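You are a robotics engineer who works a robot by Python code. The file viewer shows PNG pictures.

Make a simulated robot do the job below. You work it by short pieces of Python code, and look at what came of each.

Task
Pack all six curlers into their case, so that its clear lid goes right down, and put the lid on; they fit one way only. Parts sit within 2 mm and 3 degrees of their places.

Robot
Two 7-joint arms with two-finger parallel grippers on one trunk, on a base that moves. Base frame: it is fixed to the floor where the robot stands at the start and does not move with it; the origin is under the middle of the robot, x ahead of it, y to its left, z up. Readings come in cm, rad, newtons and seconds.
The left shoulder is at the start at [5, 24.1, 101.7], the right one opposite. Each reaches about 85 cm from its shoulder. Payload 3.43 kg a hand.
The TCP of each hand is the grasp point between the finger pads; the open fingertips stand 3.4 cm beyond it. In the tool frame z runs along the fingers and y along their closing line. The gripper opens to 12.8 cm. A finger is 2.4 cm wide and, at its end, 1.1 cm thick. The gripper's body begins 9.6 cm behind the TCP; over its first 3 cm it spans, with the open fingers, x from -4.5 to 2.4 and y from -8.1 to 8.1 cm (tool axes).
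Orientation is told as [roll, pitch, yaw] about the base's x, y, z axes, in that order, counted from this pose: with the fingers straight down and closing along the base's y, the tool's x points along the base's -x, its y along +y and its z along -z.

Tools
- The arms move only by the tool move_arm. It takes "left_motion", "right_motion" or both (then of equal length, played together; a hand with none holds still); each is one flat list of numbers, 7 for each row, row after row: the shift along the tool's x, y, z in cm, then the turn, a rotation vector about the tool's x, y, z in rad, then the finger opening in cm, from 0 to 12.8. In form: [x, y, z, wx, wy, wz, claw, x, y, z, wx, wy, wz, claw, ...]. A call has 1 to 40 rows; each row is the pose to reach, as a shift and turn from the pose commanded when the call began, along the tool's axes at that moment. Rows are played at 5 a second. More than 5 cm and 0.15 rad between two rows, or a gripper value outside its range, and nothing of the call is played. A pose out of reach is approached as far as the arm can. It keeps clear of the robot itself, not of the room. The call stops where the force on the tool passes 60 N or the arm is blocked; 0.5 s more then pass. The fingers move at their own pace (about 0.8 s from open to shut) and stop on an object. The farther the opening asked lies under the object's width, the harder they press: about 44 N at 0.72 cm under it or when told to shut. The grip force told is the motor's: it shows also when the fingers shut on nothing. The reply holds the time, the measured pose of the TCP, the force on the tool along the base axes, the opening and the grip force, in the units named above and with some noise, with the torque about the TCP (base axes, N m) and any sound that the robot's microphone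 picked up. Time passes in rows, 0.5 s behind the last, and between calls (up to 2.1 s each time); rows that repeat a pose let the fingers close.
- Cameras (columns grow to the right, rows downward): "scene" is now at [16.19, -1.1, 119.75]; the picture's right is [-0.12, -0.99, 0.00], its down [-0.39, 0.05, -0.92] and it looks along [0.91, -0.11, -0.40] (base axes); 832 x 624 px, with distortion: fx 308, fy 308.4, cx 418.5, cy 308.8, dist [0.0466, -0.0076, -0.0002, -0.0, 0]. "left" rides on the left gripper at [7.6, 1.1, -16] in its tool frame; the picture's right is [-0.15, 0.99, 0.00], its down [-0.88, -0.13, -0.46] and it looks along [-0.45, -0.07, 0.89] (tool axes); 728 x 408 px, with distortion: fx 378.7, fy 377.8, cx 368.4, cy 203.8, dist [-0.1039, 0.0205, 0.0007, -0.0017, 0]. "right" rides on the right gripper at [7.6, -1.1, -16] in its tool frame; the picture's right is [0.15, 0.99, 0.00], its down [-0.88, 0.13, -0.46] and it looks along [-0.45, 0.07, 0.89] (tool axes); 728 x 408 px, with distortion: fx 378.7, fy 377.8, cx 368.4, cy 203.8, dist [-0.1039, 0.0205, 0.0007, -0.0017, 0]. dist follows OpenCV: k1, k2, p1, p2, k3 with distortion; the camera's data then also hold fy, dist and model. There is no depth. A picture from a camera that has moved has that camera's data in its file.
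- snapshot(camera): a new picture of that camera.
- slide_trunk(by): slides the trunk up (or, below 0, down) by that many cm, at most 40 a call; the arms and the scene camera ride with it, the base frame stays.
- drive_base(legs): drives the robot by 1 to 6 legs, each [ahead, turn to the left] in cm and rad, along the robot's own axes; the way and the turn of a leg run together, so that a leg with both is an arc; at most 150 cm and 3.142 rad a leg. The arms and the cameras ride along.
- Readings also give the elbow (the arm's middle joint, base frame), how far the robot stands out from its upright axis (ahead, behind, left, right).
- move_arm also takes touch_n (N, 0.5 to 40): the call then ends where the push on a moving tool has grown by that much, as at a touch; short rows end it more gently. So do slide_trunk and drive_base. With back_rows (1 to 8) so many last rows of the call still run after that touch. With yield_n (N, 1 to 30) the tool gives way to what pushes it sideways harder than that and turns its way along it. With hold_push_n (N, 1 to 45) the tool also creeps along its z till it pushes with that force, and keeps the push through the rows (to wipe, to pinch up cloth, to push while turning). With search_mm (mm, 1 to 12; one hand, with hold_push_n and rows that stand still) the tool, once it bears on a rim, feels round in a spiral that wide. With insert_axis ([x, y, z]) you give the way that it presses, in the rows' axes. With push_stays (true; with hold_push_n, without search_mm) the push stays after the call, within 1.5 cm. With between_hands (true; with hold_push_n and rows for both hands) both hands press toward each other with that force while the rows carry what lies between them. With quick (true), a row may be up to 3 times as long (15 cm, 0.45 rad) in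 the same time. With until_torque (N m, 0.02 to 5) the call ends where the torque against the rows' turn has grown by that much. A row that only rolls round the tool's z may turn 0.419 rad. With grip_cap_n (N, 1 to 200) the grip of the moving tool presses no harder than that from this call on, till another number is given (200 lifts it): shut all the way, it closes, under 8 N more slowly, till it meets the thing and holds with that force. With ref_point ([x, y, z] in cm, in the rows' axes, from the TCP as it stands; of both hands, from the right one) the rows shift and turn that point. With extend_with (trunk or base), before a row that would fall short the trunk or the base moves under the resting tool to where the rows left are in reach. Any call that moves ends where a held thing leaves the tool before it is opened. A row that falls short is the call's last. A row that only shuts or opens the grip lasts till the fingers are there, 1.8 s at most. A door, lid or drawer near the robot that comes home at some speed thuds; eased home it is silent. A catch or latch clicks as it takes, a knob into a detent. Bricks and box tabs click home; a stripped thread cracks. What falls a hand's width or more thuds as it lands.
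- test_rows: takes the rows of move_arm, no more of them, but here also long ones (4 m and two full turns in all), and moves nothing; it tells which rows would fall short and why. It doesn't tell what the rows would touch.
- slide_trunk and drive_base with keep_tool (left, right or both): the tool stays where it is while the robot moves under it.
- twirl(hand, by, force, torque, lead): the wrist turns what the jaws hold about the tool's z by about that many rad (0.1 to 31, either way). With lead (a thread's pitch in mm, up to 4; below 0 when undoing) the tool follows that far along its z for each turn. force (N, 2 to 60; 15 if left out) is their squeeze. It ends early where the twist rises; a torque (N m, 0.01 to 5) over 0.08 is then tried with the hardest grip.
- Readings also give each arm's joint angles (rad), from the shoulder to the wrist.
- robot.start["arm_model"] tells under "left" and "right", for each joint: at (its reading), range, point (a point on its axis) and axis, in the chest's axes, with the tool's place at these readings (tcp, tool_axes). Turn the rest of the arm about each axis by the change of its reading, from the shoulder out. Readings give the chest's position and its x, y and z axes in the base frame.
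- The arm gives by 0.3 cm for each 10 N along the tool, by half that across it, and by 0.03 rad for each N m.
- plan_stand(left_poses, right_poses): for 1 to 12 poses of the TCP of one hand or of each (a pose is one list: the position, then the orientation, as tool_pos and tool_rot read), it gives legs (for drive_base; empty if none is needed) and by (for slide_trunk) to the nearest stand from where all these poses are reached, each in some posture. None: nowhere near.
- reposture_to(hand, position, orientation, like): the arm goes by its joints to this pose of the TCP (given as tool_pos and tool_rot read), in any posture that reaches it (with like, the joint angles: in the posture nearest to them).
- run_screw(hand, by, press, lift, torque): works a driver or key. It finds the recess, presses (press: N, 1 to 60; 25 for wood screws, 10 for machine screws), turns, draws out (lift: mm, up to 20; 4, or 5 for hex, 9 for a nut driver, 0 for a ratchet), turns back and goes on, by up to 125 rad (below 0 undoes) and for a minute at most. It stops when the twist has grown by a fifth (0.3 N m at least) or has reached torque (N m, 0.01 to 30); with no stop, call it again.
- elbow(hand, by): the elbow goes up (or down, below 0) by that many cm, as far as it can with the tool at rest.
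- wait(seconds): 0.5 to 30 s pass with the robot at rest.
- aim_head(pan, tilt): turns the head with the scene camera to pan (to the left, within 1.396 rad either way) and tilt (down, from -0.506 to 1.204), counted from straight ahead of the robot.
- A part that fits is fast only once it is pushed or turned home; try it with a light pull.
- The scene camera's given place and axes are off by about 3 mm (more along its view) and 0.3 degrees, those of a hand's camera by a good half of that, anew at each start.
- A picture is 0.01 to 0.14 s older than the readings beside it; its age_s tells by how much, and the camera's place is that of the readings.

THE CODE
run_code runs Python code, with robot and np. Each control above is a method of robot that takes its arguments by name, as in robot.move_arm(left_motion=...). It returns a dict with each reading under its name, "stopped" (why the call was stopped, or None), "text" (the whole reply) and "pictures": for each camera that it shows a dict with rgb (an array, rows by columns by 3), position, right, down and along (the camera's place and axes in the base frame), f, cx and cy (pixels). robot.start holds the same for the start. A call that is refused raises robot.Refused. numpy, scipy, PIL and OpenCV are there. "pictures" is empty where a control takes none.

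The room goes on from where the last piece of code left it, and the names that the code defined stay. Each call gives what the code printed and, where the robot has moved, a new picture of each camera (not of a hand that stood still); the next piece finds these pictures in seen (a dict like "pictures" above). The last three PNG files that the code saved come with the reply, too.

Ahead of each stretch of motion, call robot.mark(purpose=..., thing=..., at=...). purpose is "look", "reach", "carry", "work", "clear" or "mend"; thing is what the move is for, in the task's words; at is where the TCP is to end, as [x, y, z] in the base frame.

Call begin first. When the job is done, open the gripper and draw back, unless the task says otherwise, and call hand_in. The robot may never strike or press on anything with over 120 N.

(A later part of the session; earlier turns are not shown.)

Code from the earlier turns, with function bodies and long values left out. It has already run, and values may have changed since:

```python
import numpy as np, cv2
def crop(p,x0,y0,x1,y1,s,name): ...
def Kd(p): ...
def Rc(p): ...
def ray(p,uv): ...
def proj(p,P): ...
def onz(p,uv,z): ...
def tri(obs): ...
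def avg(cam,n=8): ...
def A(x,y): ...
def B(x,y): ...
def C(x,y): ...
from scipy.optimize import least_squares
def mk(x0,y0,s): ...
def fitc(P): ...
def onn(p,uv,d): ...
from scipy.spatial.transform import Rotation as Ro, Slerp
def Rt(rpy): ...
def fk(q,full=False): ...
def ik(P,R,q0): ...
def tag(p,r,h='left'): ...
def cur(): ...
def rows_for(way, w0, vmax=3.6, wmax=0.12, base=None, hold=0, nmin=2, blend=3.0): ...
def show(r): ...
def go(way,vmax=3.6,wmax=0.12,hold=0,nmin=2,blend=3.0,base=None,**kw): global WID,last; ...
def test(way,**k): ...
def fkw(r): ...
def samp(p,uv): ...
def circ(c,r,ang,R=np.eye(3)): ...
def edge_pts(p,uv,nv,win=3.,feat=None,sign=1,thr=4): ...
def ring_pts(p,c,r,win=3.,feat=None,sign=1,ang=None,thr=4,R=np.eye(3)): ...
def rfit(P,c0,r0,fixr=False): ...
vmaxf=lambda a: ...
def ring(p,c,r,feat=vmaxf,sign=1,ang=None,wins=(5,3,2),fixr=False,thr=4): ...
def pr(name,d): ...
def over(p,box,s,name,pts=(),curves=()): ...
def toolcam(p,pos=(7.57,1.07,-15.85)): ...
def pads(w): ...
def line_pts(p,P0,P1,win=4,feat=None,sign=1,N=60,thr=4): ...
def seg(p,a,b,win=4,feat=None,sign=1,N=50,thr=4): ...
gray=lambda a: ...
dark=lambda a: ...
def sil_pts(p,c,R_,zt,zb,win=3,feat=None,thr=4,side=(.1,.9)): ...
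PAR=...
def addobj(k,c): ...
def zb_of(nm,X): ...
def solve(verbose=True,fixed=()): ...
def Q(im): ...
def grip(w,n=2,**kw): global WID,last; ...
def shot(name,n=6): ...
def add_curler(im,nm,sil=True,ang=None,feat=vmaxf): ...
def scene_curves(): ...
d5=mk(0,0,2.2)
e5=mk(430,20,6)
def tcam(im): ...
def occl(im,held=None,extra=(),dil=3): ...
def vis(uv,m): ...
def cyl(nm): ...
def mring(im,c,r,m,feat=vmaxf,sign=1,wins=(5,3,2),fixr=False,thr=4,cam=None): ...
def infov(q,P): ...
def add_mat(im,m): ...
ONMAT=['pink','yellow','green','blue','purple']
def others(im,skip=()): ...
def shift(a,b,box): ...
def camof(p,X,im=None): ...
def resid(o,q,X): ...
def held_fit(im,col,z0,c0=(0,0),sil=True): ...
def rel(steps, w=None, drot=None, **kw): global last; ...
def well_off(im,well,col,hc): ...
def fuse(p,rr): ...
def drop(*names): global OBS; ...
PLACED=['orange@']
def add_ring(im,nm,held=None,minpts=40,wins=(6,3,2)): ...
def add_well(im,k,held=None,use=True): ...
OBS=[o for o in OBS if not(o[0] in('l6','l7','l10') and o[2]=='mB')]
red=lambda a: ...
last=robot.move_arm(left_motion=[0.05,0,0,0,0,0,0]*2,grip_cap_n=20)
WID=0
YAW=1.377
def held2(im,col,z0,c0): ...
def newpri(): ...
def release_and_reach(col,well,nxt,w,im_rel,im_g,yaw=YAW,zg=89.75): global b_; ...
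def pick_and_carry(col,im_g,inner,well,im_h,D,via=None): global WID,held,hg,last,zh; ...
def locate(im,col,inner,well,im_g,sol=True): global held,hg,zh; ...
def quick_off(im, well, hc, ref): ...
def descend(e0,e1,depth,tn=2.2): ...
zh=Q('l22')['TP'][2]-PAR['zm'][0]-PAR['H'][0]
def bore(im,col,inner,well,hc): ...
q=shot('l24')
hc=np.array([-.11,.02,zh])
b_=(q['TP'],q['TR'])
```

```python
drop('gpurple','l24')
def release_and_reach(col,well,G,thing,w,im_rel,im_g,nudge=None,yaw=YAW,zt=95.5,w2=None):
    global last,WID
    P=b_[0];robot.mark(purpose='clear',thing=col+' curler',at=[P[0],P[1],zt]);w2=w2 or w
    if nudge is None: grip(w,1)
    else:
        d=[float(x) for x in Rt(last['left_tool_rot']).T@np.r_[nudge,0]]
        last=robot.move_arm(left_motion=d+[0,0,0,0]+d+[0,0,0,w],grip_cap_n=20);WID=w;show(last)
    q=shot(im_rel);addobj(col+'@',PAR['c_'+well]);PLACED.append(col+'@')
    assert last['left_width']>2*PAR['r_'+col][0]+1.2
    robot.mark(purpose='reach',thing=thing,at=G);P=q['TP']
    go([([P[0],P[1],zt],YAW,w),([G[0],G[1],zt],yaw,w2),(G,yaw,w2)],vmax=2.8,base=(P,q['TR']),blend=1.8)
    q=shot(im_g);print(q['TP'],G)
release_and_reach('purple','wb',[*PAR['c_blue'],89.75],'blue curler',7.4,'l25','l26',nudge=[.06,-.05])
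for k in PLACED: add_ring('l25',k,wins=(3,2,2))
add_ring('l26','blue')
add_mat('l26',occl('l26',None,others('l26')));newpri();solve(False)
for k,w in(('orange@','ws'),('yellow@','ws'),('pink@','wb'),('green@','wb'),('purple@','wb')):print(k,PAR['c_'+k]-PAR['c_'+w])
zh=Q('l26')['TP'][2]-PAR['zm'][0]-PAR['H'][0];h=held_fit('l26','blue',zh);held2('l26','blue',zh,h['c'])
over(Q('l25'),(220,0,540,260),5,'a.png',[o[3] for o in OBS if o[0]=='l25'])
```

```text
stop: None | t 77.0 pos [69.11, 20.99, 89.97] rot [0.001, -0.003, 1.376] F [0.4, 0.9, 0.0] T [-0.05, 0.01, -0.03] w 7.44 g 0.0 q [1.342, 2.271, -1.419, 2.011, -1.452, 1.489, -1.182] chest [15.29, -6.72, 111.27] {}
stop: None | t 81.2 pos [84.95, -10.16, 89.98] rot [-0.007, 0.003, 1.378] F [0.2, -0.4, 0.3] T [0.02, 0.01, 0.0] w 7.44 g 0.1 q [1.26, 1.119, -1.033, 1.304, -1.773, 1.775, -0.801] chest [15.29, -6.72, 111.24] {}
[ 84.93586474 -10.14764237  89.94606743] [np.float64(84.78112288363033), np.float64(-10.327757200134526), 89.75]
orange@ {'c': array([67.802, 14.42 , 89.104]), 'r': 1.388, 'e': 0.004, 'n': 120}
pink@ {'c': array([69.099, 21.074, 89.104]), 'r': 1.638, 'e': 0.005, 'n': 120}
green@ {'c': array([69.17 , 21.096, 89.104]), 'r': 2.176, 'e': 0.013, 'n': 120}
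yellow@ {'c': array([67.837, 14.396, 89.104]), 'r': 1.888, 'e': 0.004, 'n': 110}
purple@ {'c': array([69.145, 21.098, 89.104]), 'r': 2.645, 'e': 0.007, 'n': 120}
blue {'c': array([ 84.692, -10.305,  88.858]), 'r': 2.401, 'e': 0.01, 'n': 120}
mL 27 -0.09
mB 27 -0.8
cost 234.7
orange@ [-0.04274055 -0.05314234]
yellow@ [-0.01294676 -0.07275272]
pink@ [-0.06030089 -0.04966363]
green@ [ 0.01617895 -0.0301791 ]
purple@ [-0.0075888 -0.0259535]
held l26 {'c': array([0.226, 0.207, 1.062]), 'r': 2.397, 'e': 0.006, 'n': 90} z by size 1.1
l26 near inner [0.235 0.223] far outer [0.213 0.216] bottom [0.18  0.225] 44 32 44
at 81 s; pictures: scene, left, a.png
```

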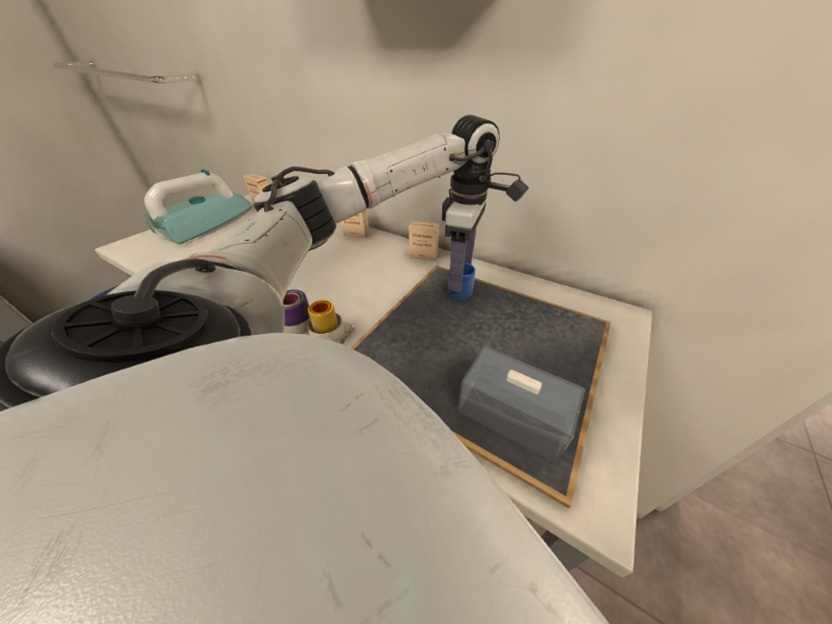

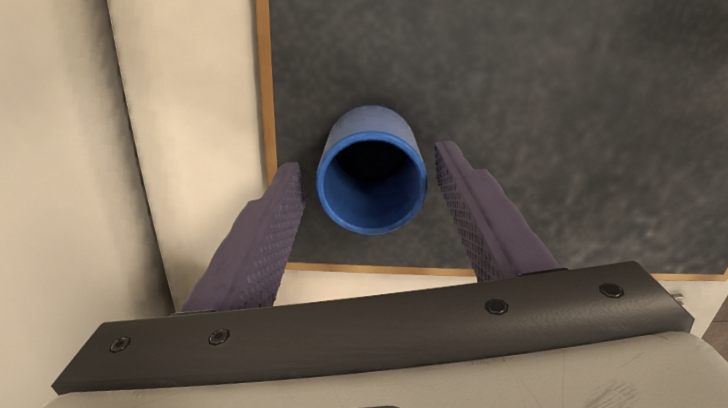

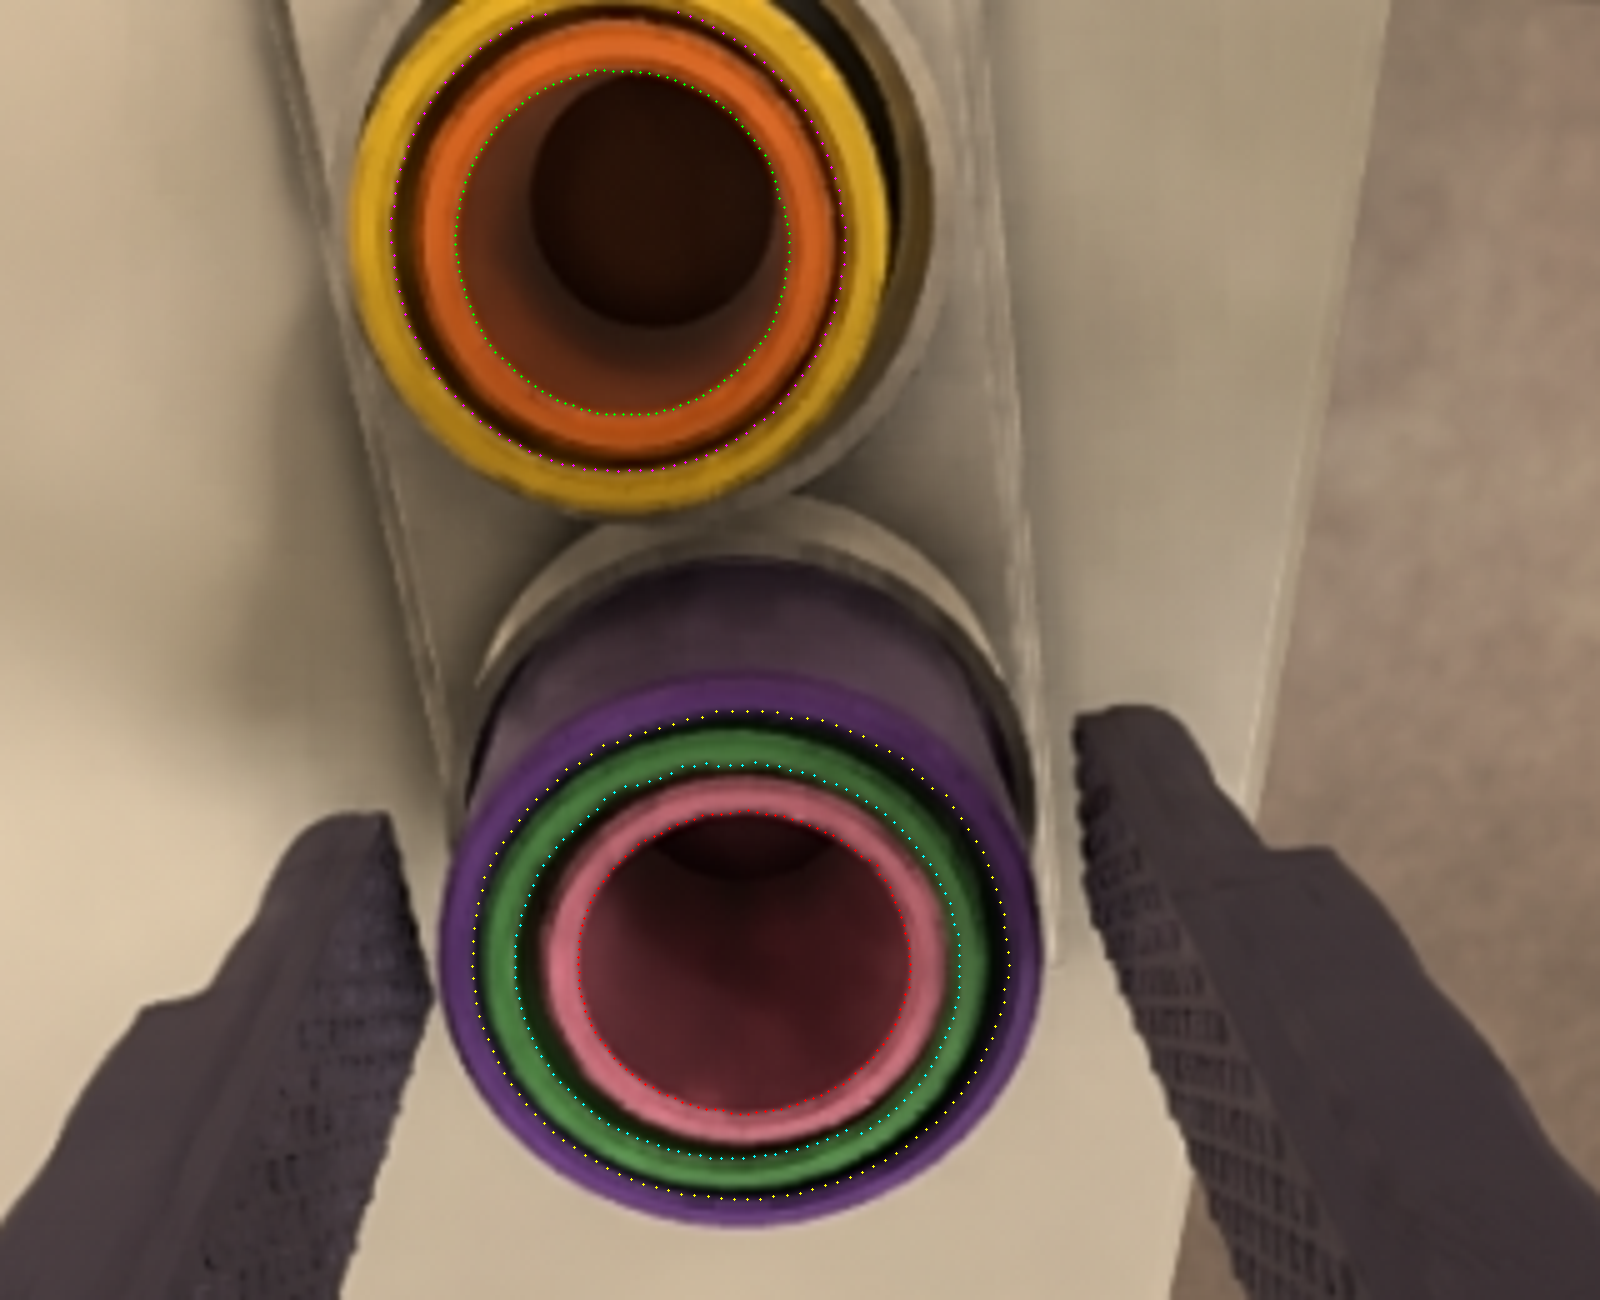

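```python
q=Q('l26');dr=[float(x) for x in q['TR'].T@np.array([.006,-.002,0])*0+Ro.from_matrix(q['TR'].T@Rt([0,0,YAW])).as_rotvec()];print(dr)
last=robot.move_arm(left_motion=([.15,.17,0]+dr+[0])*4,grip_cap_n=20);WID=0;show(last)
q=shot('gblue',4);hg=held_fit('gblue','blue',zh);held2('gblue','blue',zh,hg['c'])
assert 5.2<last['left_width']<5.6
ONMAT.remove('blue')
hc=np.array([hg['c'][0],.03,zh])
tg=(PAR['c_ws']+PAR['c_yellow@'])/2-(Rt([0,0,YAW])@hc)[:2];z_=PAR['zf'][0]+PAR['H'][0]+zh;print(tg,z_)
robot.mark(purpose='carry',thing='blue curler',at=[*tg,z_]);P=q['TP']
go([([P[0]-.8,P[1]+1,z_+4.5],YAW,0),([P[0]-6,P[1]+8.5,z_+8],YAW,0),([*tg,z_+8.6],YAW,0),([*tg,z_+6.9],YAW,0)],vmax=2.8,base=(P,q['TR']),blend=1.6)
q=shot('l27');print(q['TP'])
bot=locate('l27','blue','yellow@','ws','l26');bore('l27','blue','yellow@','ws',hc)
```

```text
[-0.005500995924228844, -0.00336012002923299, -2.4779369468556584e-05]
stop: None | t 82.5 pos [84.88, -10.37, 89.92] rot [0.004, -0.001, 1.378] F [-0.8, -0.4, -0.5] T [-0.03, 0.0, -0.01] w 5.44 g 1.1 q [1.264, 1.11, -1.035, 1.297, -1.772, 1.784, -0.798] chest [15.28, -6.71, 111.24] {'left_mean force': [-0.02, -0.16, 0.11], 'right_mean force': [0.31, 0.08, -0.04]}
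held gblue {'c': array([0.015, 0.029, 1.062]), 'r': 2.398, 'e': 0.01, 'n': 87} z by size 1.1
gblue near inner [0.034 0.07 ] far outer [ 0.047 -0.018] bottom [ 0.001 -0.003] 44 32 44
[67.872964   14.43152868] 90.16338130836368
stop: None | t 85.9 pos [67.64, 14.48, 97.08] rot [0.002, -0.001, 1.378] F [-0.1, 0.5, -0.2] T [0.01, 0.0, 0.04] w 5.4 g 16.6 q [1.293, 2.175, -1.108, 2.105, -1.316, 1.688, -0.946] chest [15.29, -6.72, 111.31] {}
[67.60905113 14.51102102 97.01615058]
pink@ {'c': array([69.045, 21.143, 89.101]), 'r': 1.651, 'e': 0.009, 'n': 57}
green@ {'c': array([69.108, 21.177, 89.101]), 'r': 2.195, 'e': 0.013, 'n': 62}
purple@ {'c': array([69.122, 21.207, 89.101]), 'r': 2.664, 'e': 0.008, 'n': 68}
ws {'c': array([67.792, 14.541, 85.274]), 'r': 3.056, 'e': 0.006, 'n': 35}
wb none
mF 22 -0.74
mL 49 0.56
cost 248.3
[ 0.04565303 -0.05774574 -0.06209729 -0.00091516 -0.00010302 -0.00059478]
held gblue {'c': array([0.017, 0.031, 1.065]), 'r': 2.398, 'e': 0.01, 'n': 87} z by size 1.1
gblue near inner [0.037 0.071] far outer [ 0.05  -0.018] bottom [ 0.003 -0.001] 44 32 44
l27 near inner [ 0.062 -0.014] far outer [0.003 0.017] bottom [ 0.033 -0.001] 44 32 44
top [67.61895905 14.44215001 95.88912441] bot [67.60716908 14.43990446 89.78913622] to inner [ 0.22070482 -0.05164814] to well [0.2325874  0.02127071]
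held bottom [ 0.04886001 -0.00731529] 30 0.006828303588896079 inner top [ 0.12155924 -0.12908337] 37 0.02357379854312569 model inner [ 0.0248203  -0.19676612  7.85008281] direct need [ 0.10554844 -0.09472139]
to inner [ 0.21933422 -0.05342   ] to well [0.2312168  0.01949885] TP [67.65470416 14.45327528 96.95405329]
at 86 s; pictures: scene, left, a.png
```

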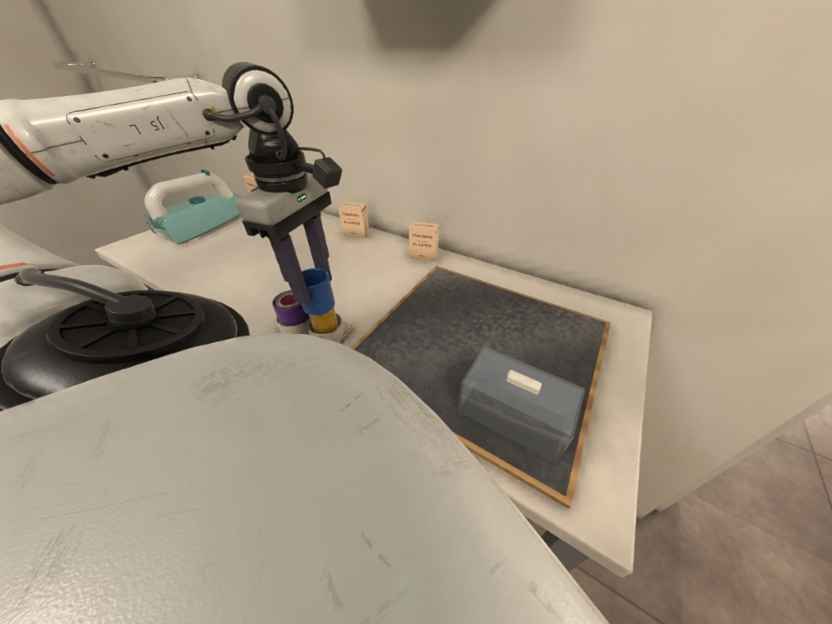

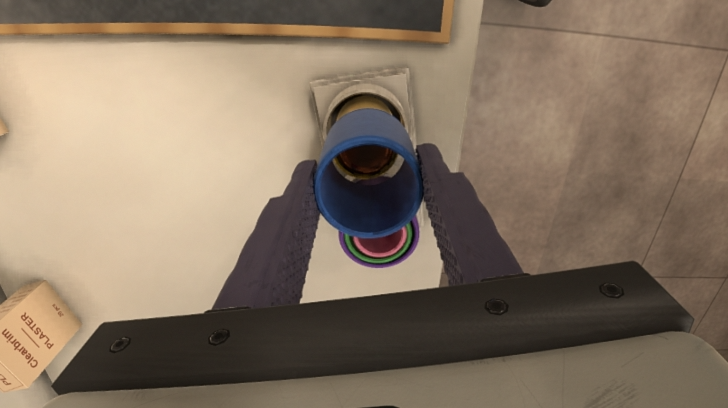

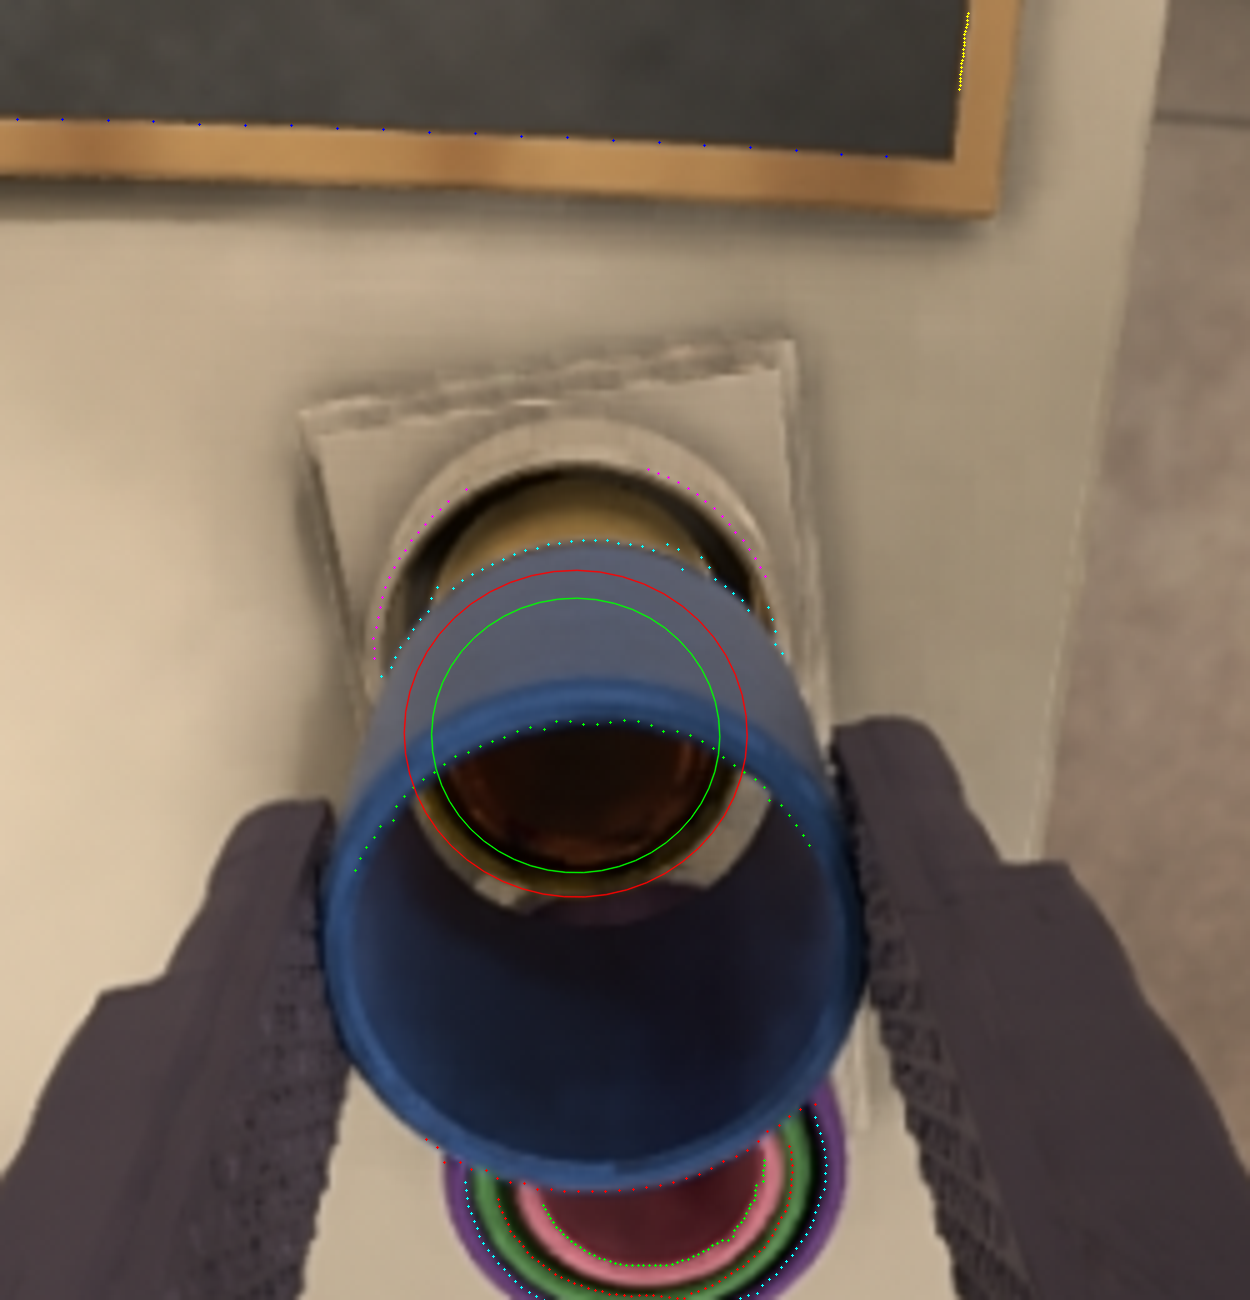

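```python
hc=np.array([.03,.01,zh]);e0,e1=np.array([.16,.0]),np.array([.14,.1])
rel([(*(e0+(e1-e0)*np.clip((z-1.2)/2.,0,1)),-z) for z in[.1,.3,.6,1.0,1.5,2.,2.5,3.,3.5,3.9,4.15]],touch_n=2.2)
q=shot('l28');print(q['TP']);add_ring('l28','orange@',wins=(4,3,2));bot=locate('l28','blue','yellow@','ws','l26');q=Q('l28')
b=q['TP']+q['TR']@(hc+[0,0,6.1]);print('need',PAR['c_ws']-b[:2],b[2])
```

```text
stop: None | t 88.5 pos [67.76, 14.44, 92.77] rot [0.004, -0.001, 1.378] F [1.2, 0.1, -0.2] T [-0.03, -0.02, -0.02] w 5.4 g 16.4 q [1.276, 2.183, -1.246, 2.131, -1.384, 1.552, -0.955] chest [15.29, -6.72, 111.31] {}
[67.82121469 14.47342408 92.75621482]
orange@ {'c': array([67.755, 14.356, 89.104]), 'r': 1.372, 'e': 0.007, 'n': 94}
pink@ {'c': array([69.032, 20.986, 89.104]), 'r': 1.637, 'e': 0.007, 'n': 97}
green@ {'c': array([69.115, 21.03 , 89.104]), 'r': 2.181, 'e': 0.007, 'n': 74}
purple@ {'c': array([69.079, 21.041, 89.104]), 'r': 2.661, 'e': 0.012, 'n': 60}
ws {'c': array([67.767, 14.416, 85.275]), 'r': 3.055, 'e': 0.007, 'n': 41}
wb {'c': array([69.249, 20.92 , 85.275]), 'r': 3.31, 'e': 0.011, 'n': 5}
mL 49 -0.67
cost 265.3
[ 0.04592673  0.04222518  0.02596346 -0.00017686 -0.00102234  0.00041608]
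held gblue {'c': array([0.019, 0.03 , 1.063]), 'r': 2.398, 'e': 0.01, 'n': 87} z by size 1.1
gblue near inner [0.036 0.07 ] far outer [ 0.051 -0.017] bottom [ 0.004 -0.004] 44 32 44
l28 near inner [ 0.062 -0.014] far outer [0.004 0.017] bottom [ 0.064 -0.004] 44 32 44
top [67.83156454 14.50410927 91.71924314] bot [67.81722634 14.51200563 85.6192651 ] to inner [ 0.00776293 -0.12908266] to well [ 0.01898821 -0.05483707]
need [ 0.00146311 -0.04021946] 85.61760291213072
at 88 s; pictures: scene, left, a.png
```

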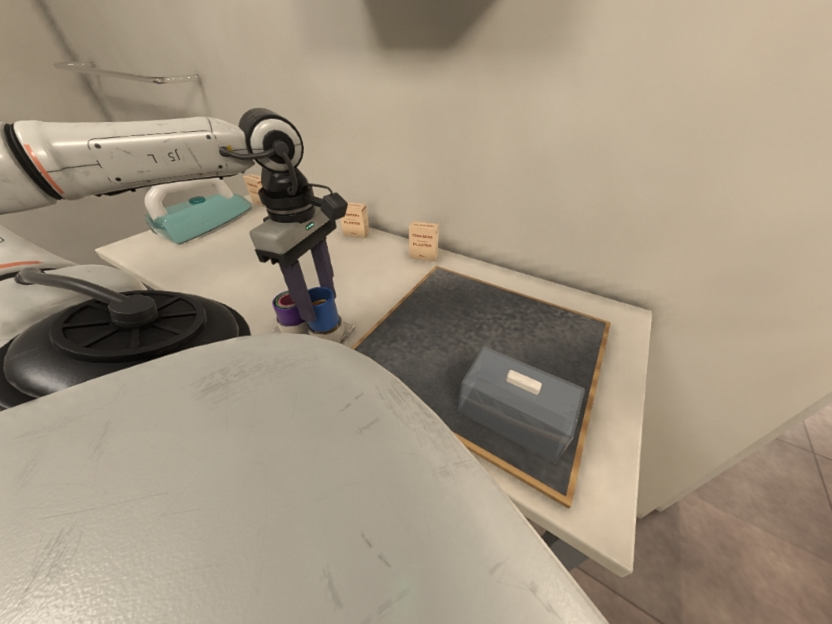

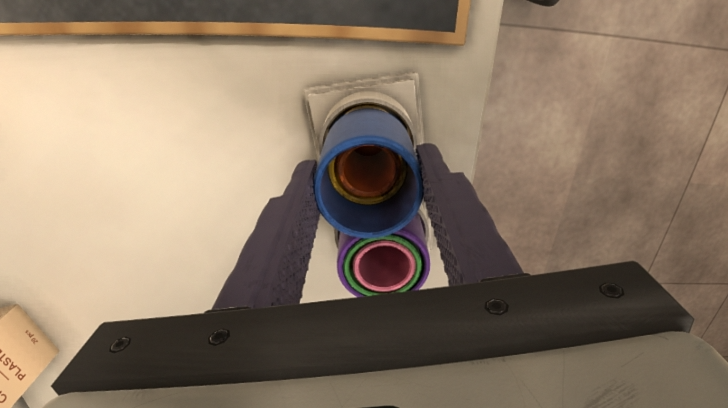

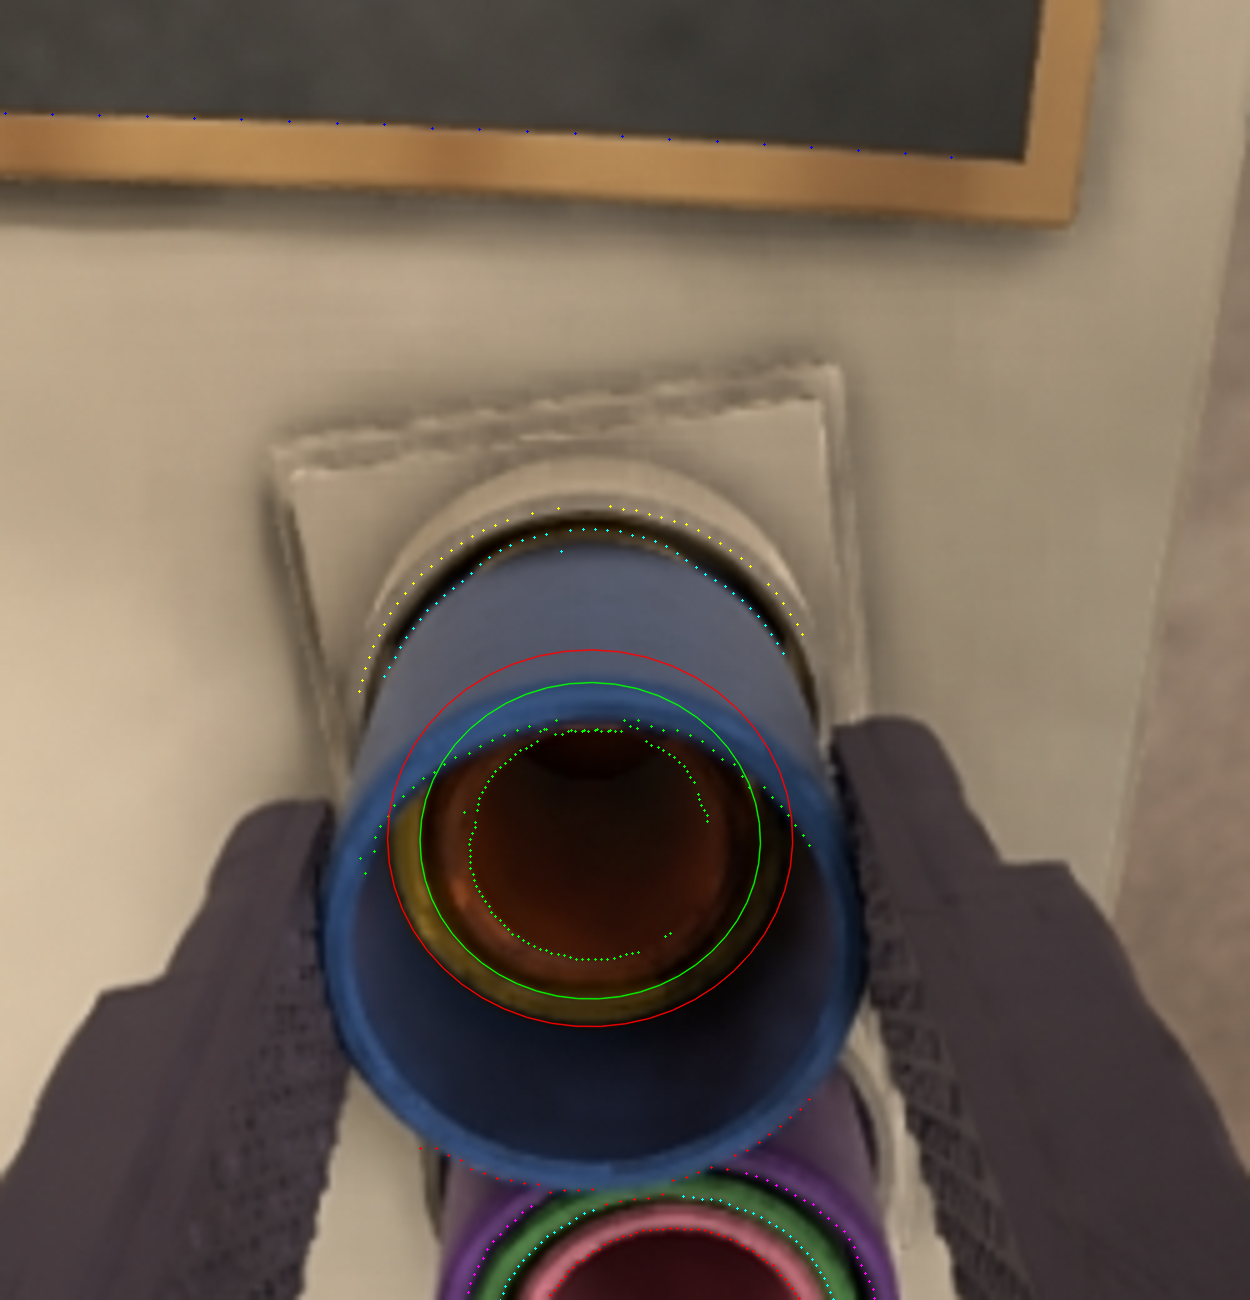

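```python
rel([(0,-.03,-z) for z in(.2,.5,.9,1.4,1.85,2.2,2.4,2.52,2.6,2.67,2.74,2.81,2.88,2.95)],touch_n=2.2)
q=shot('l29');print(q['TP']);add_ring('l29','orange@',wins=(4,3,2));add_ring('l29','yellow@',wins=(3,2,2));bot=locate('l29','blue','yellow@','ws','l26');q=Q('l29')
b=q['TP']+q['TR']@(hc+[0,0,6.1]);print('need',PAR['c_ws']-b[:2],b[2]);b_=(q['TP'],q['TR'])
sc3=avg('scene')
crop(sc3,445,335,595,470,9,'b.png');crop(Q('l22'),470,0,728,130,6,'c.png')
```

```text
stop: stopped in row 12 (left hand): the force on the tool changed by as much as was asked; the commanded pose now lies on the row's line, as far along as the tool got | t 91.3 pos [67.85, 14.46, 90.01] rot [0.002, -0.001, 1.378] F [0.5, -1.1, -0.3] T [0.0, 0.01, 0.01] w 5.4 g 16.7 q [1.258, 2.182, -1.332, 2.145, -1.431, 1.461, -0.951] chest [15.28, -6.72, 111.31] {}
[67.84238745 14.47324051 90.07190525]
orange@ {'c': array([67.841, 14.378, 89.109]), 'r': 1.389, 'e': 0.005, 'n': 120}
yellow@ {'c': array([67.875, 14.346, 89.109]), 'r': 1.895, 'e': 0.006, 'n': 120}
pink@ {'c': array([69.129, 21.039, 89.109]), 'r': 1.65, 'e': 0.007, 'n': 37}
green@ {'c': array([69.221, 21.103, 89.109]), 'r': 2.21, 'e': 0.003, 'n': 43}
purple@ {'c': array([69.189, 21.12 , 89.109]), 'r': 2.693, 'e': 0.006, 'n': 45}
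ws {'c': array([67.696, 14.268, 85.278]), 'r': 3.054, 'e': 0.015, 'n': 13}
wb {'c': array([69.357, 21.001, 85.278]), 'r': 3.309, 'e': 0.008, 'n': 13}
mL 49 -0.03
cost 272.9
[-0.04428756  0.03177483 -0.01190262 -0.0005532   0.0001834  -0.00035875]
held gblue {'c': array([0.016, 0.03 , 1.065]), 'r': 2.398, 'e': 0.01, 'n': 87} z by size 1.1
gblue near inner [0.035 0.071] far outer [ 0.049 -0.018] bottom [ 0.002 -0.002] 44 32 44
l29 near inner [-0.048  0.052] far outer [0.011 0.031] bottom [-0.007 -0.007] 44 32 44
top [67.7624125  14.49504436 88.99510452] bot [67.74421331 14.49494978 82.89513167] to inner [ 0.08295168 -0.115589  ] to well [ 0.09431497 -0.03711703]
need [ 0.07736739 -0.01954384] 82.89547931567857
at 91 s; pictures: scene, left, a.png, b.png, c.png
```

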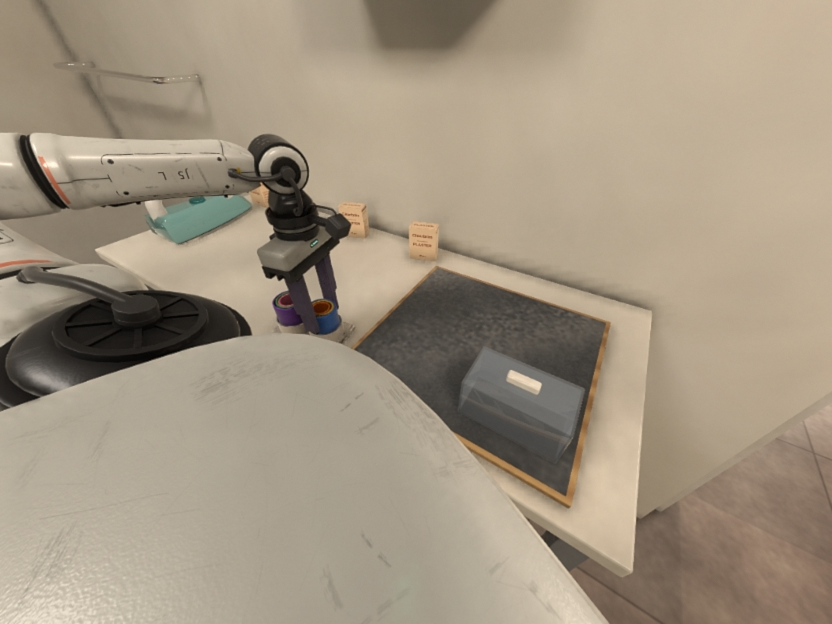

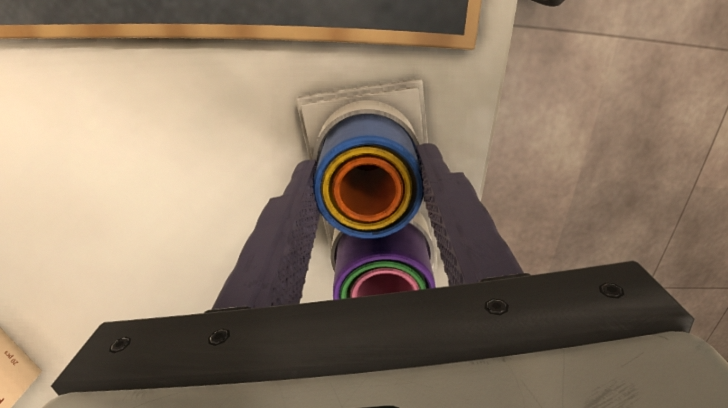

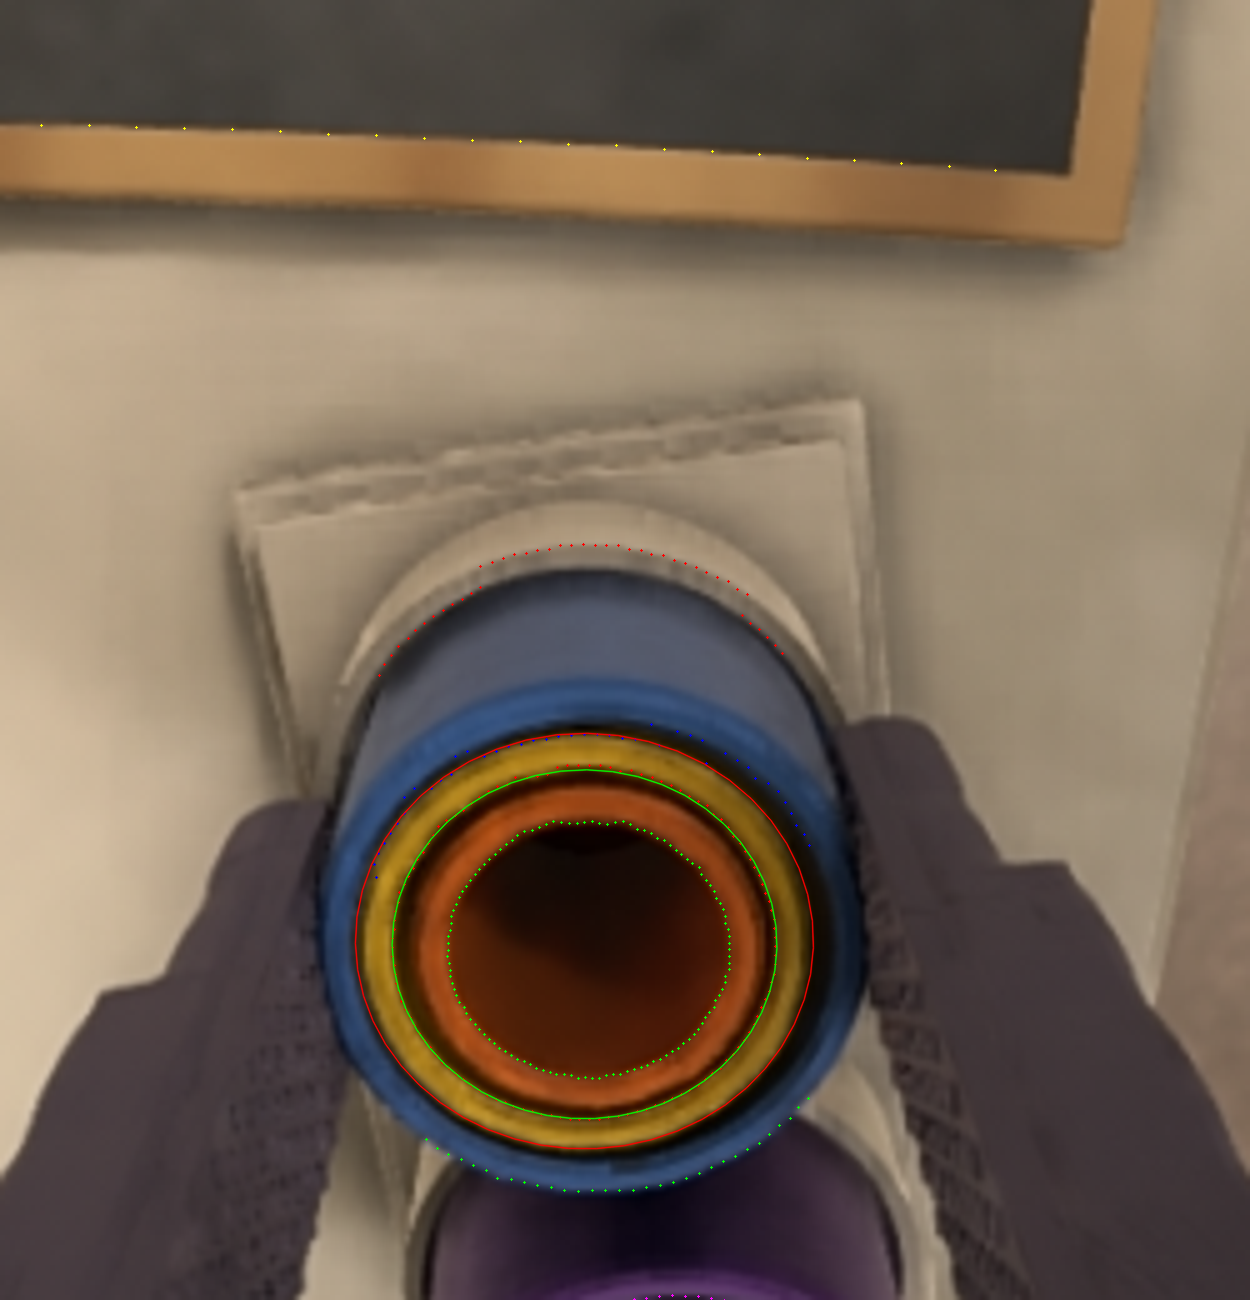

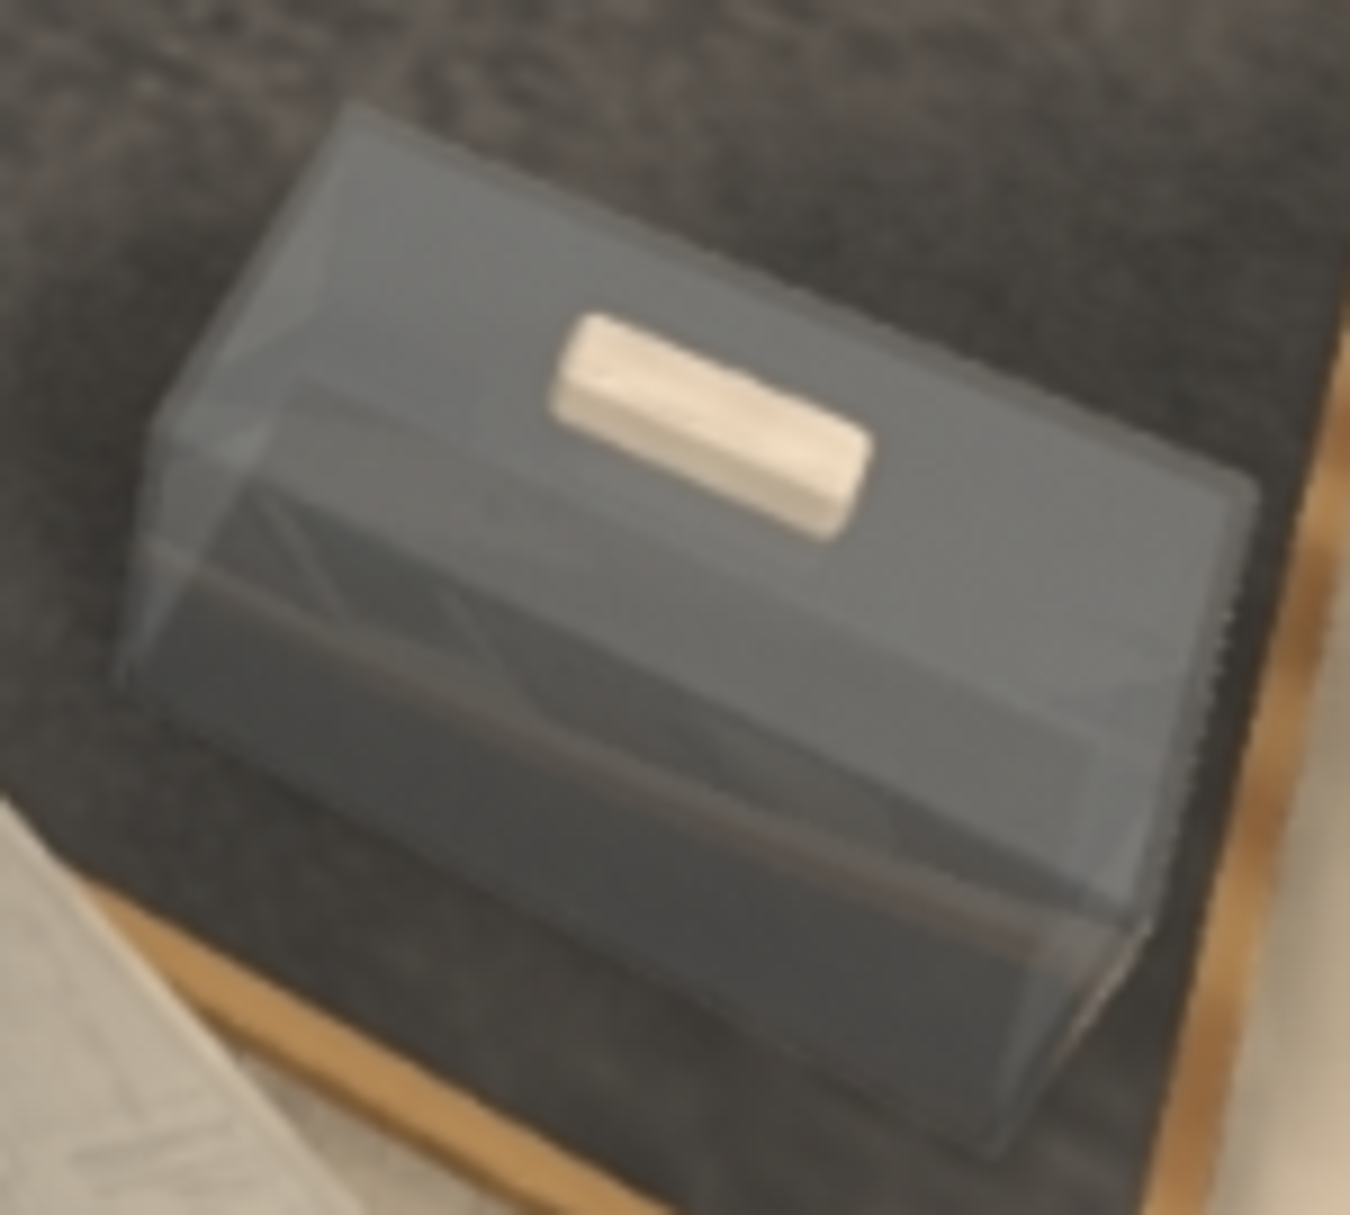

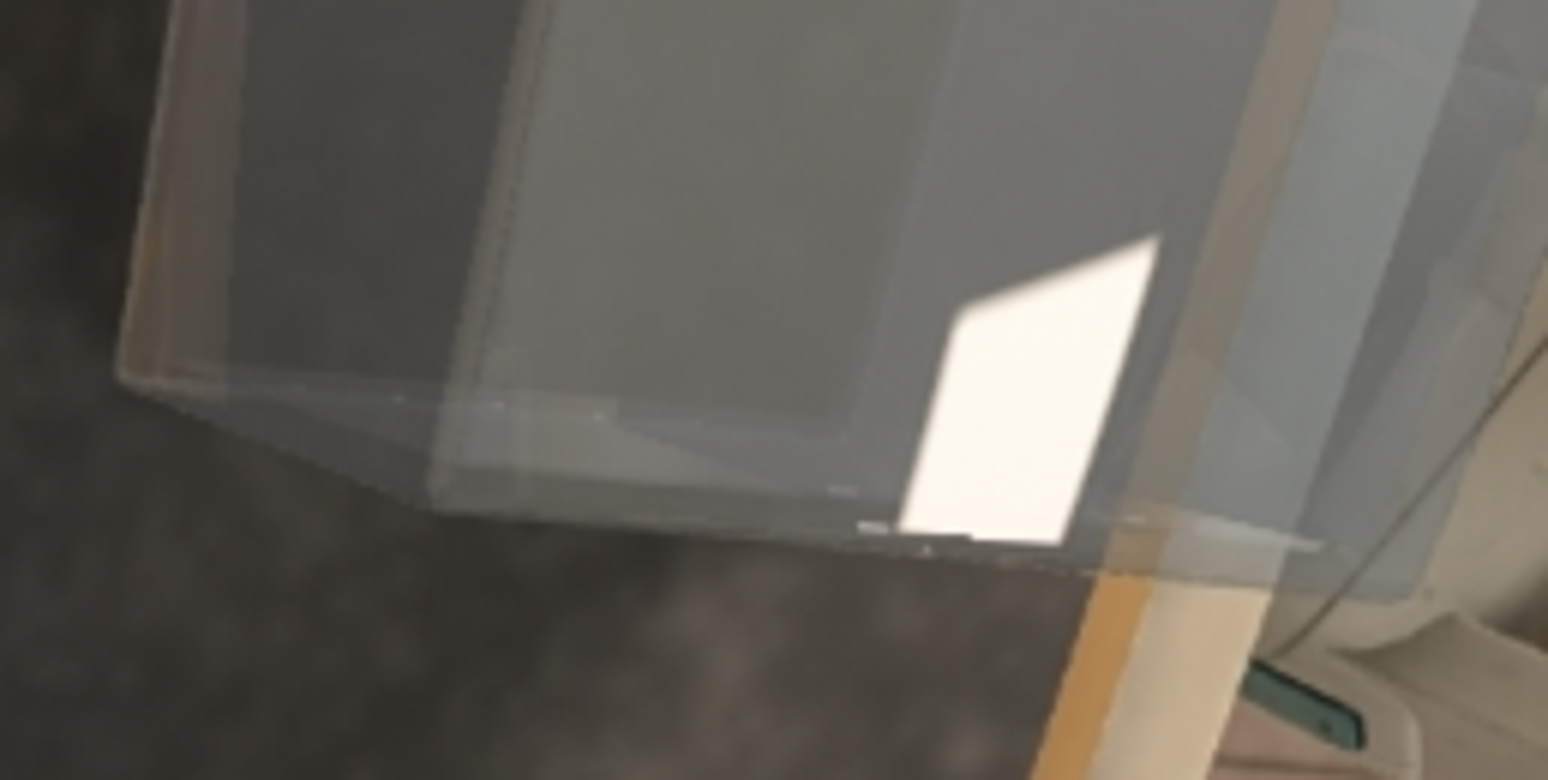

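```python
drop('gblue')
f0=mk(0,140,8);f22=mk(470,0,6)
# lid frame: u along the long side (to +y), v across (to -x)
LOBS=[('l22',f22([(117,383)])[0],(1,-1,0)),('l22',f22([(428,510)])[0],(1,-1,1)),('l22',f22([(1418,602)])[0],(1,1,1)),
      ('l0',f0([(1115,285)])[0],(1,1,0)),('l0',f0([(1130,705)])[0],(1,-1,0)),('l0',f0([(876,952)])[0],(1,-1,1)),('l0',f0([(838,492)])[0],(1,1,1)),('l0',f0([(245,90)])[0],(-1,1,0)),
      ('l1',d5([(764,87)])[0],(-1,-1,1))]
def box(c,a,L,Wd,z0,z1):
    u=np.array([np.cos(a),np.sin(a)]);v=np.array([-np.sin(a),np.cos(a)])
    return lambda s:np.r_[np.array(c)+s[0]*L/2*u+s[1]*Wd/2*v,z0+s[2]*(z1-z0)]
zl=PAR['zl'][0];print('zl',zl,'zm',PAR['zm'],'zf',PAR['zf'])
f=lambda x:np.concatenate([proj(Q(im),box(x[:2],x[2],x[3],x[4],zl,x[5])(s))[0]-uv for im,uv,s in LOBS])
s=least_squares(f,[55.5,-20,1.17,14.5,8,90]);LID=s.x;print(LID,np.round(s.fun,1))
def wire(b): return [np.array([b((i,j,k)) for i,j in((1,1),(1,-1),(-1,-1),(-1,1))]) for k in(0,1)]
KOBS=[((150,605),(-1,1,1)),((437,655),(1,1,1)),((445,742),(1,-1,1)),((158,680),(-1,-1,1)),((488,620),(1,1,0)),((212,562),(-1,1,0)),((502,700),(1,-1,0))]
f=lambda x:np.concatenate([proj(Q('l0'),box(x[:2],LID[2],x[2],x[3],LID[5],x[4])(s))[0]-f0([uv])[0] for uv,s in KOBS])
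s=least_squares(f,[55.5,-20,4,1.2,91]);KN=s.x;print(KN,np.round(s.fun,1))
# case corners
g7=mk(270,70,6);g20=mk(250,0,5)
CO=[('l5',e5([(380,125)])[0],(-1,1,0)),('l5',e5([(42,608)])[0],(-1,-1,0)),('l5',e5([(1105,677)])[0],(1,1,0)),('l5',e5([(400,158)])[0],(-1,1,1)),('l5',e5([(86,616)])[0],(-1,-1,1)),
    ('l7',g7([(95,492)])[0],(-1,-1,0)),('l7',g7([(1467,815)])[0],(1,1,0)),('l7',g7([(1447,843)])[0],(1,1,1)),('l7',g7([(583,10)])[0],(-1,1,1)),('l7',g7([(116,515)])[0],(-1,-1,1)),
    ('l20',g20([(238,492)])[0],(-1,-1,0)),('l20',g20([(869,401)])[0],(-1,1,0)),('l20',g20([(267,527)])[0],(-1,-1,1)),('l20',g20([(853,444)])[0],(-1,1,1)),
    ('l19',g20([(315,400)])[0],(-1,-1,0)),('l19',g20([(806,323)])[0],(-1,1,0)),('l19',g20([(333,421)])[0],(-1,-1,1)),('l19',g20([(795,357)])[0],(-1,1,1)),
    ('l11',d5([(1361,270)])[0],(-1,1,0)),('l11',d5([(1160,437)])[0],(-1,-1,0)),('l11',d5([(1377,289)])[0],(-1,1,1)),('l11',d5([(1183,453)])[0],(-1,-1,1)),
    ('l0',mk(320,195,10)([(133,128)])[0],(-1,1,0)),('l0',mk(320,195,10)([(1250,165)])[0],(1,1,0)),('l0',mk(320,195,10)([(1238,208)])[0],(1,1,1))]
def casept(x,s): return box(x[:2],x[2],x[3]-2*x[7]*s[2],x[4]-2*x[7]*s[2],x[5],x[6])(s)
f=lambda x:np.concatenate([proj(Q(im),casept(x,s))[0]-uv for im,uv,s in CO])
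s=least_squares(f,[68.5,17.9,1.377,14.5,8,82.2,82.9,.4],loss='soft_l1');CASE=s.x;print(CASE,np.round(s.fun,1))
dw=PAR['c_wb']-PAR['c_ws'];print('wells',np.arctan2(dw[1],dw[0]),np.linalg.norm(dw),(PAR['c_wb']+PAR['c_ws'])/2+dw/np.linalg.norm(dw)*.125)
over(Q('l11'),(510,100,728,310),6,'a.png',curves=wire(lambda s:casept(CASE,s)));crop(Q('l11'),510,100,728,310,6,'b.png');crop(Q('l14'),300,235,440,305,10,'c.png')
```

```text
zl 82.6588699200365 zm [82.74983533] zf [83.00243442]
[ 55.86368188 -20.00832814   1.18525577  14.41774791   7.9288331
  90.0649711 ] [-0.6  0.2  0.1  0.1 -0.4  0.1 -0.2 -0.7  0.1 -0.5  0.1  0.2 -1.  -0.3
 -0.1  0.3 -0.4 -0.6]
[ 55.90489496 -20.27771303   4.19964183   1.32246015  91.22642266] [-0.4 -0.7 -0.6  0.9  0.1 -0.1  0.8 -0.1  0.2  0.2 -0.2 -0.2  0.  -0. ]
[68.49539354 17.85369925  1.37586857 14.53205193  7.91388123 81.97421989
 82.76072893  0.32780339] [-0.5 -1.2 -0.4 -0.5 -0.9 -0.1 -0.2 -0.  -0.8 -0.7  0.  -0.  -0.6  0.
  0.1  0.7 -0.5 -1.4  1.2 -0.2  0.8  0.4 -0.2  0.3 -0.8  0.5 -0.2 -0.1
 -1.1 -0.3  0.4  0.1 -1.   0.6 -0.1 -0.5  1.5 -0.1  0.6  2.1 -0.4  1.4
  0.8 -0.4  0.2 -1.8  0.6 -0.8  0.  -0.1]
wells 1.3781286581149235 6.771293883932619 [68.51073951 17.90352194]
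at 91 s; pictures: a.png, b.png, c.png
```

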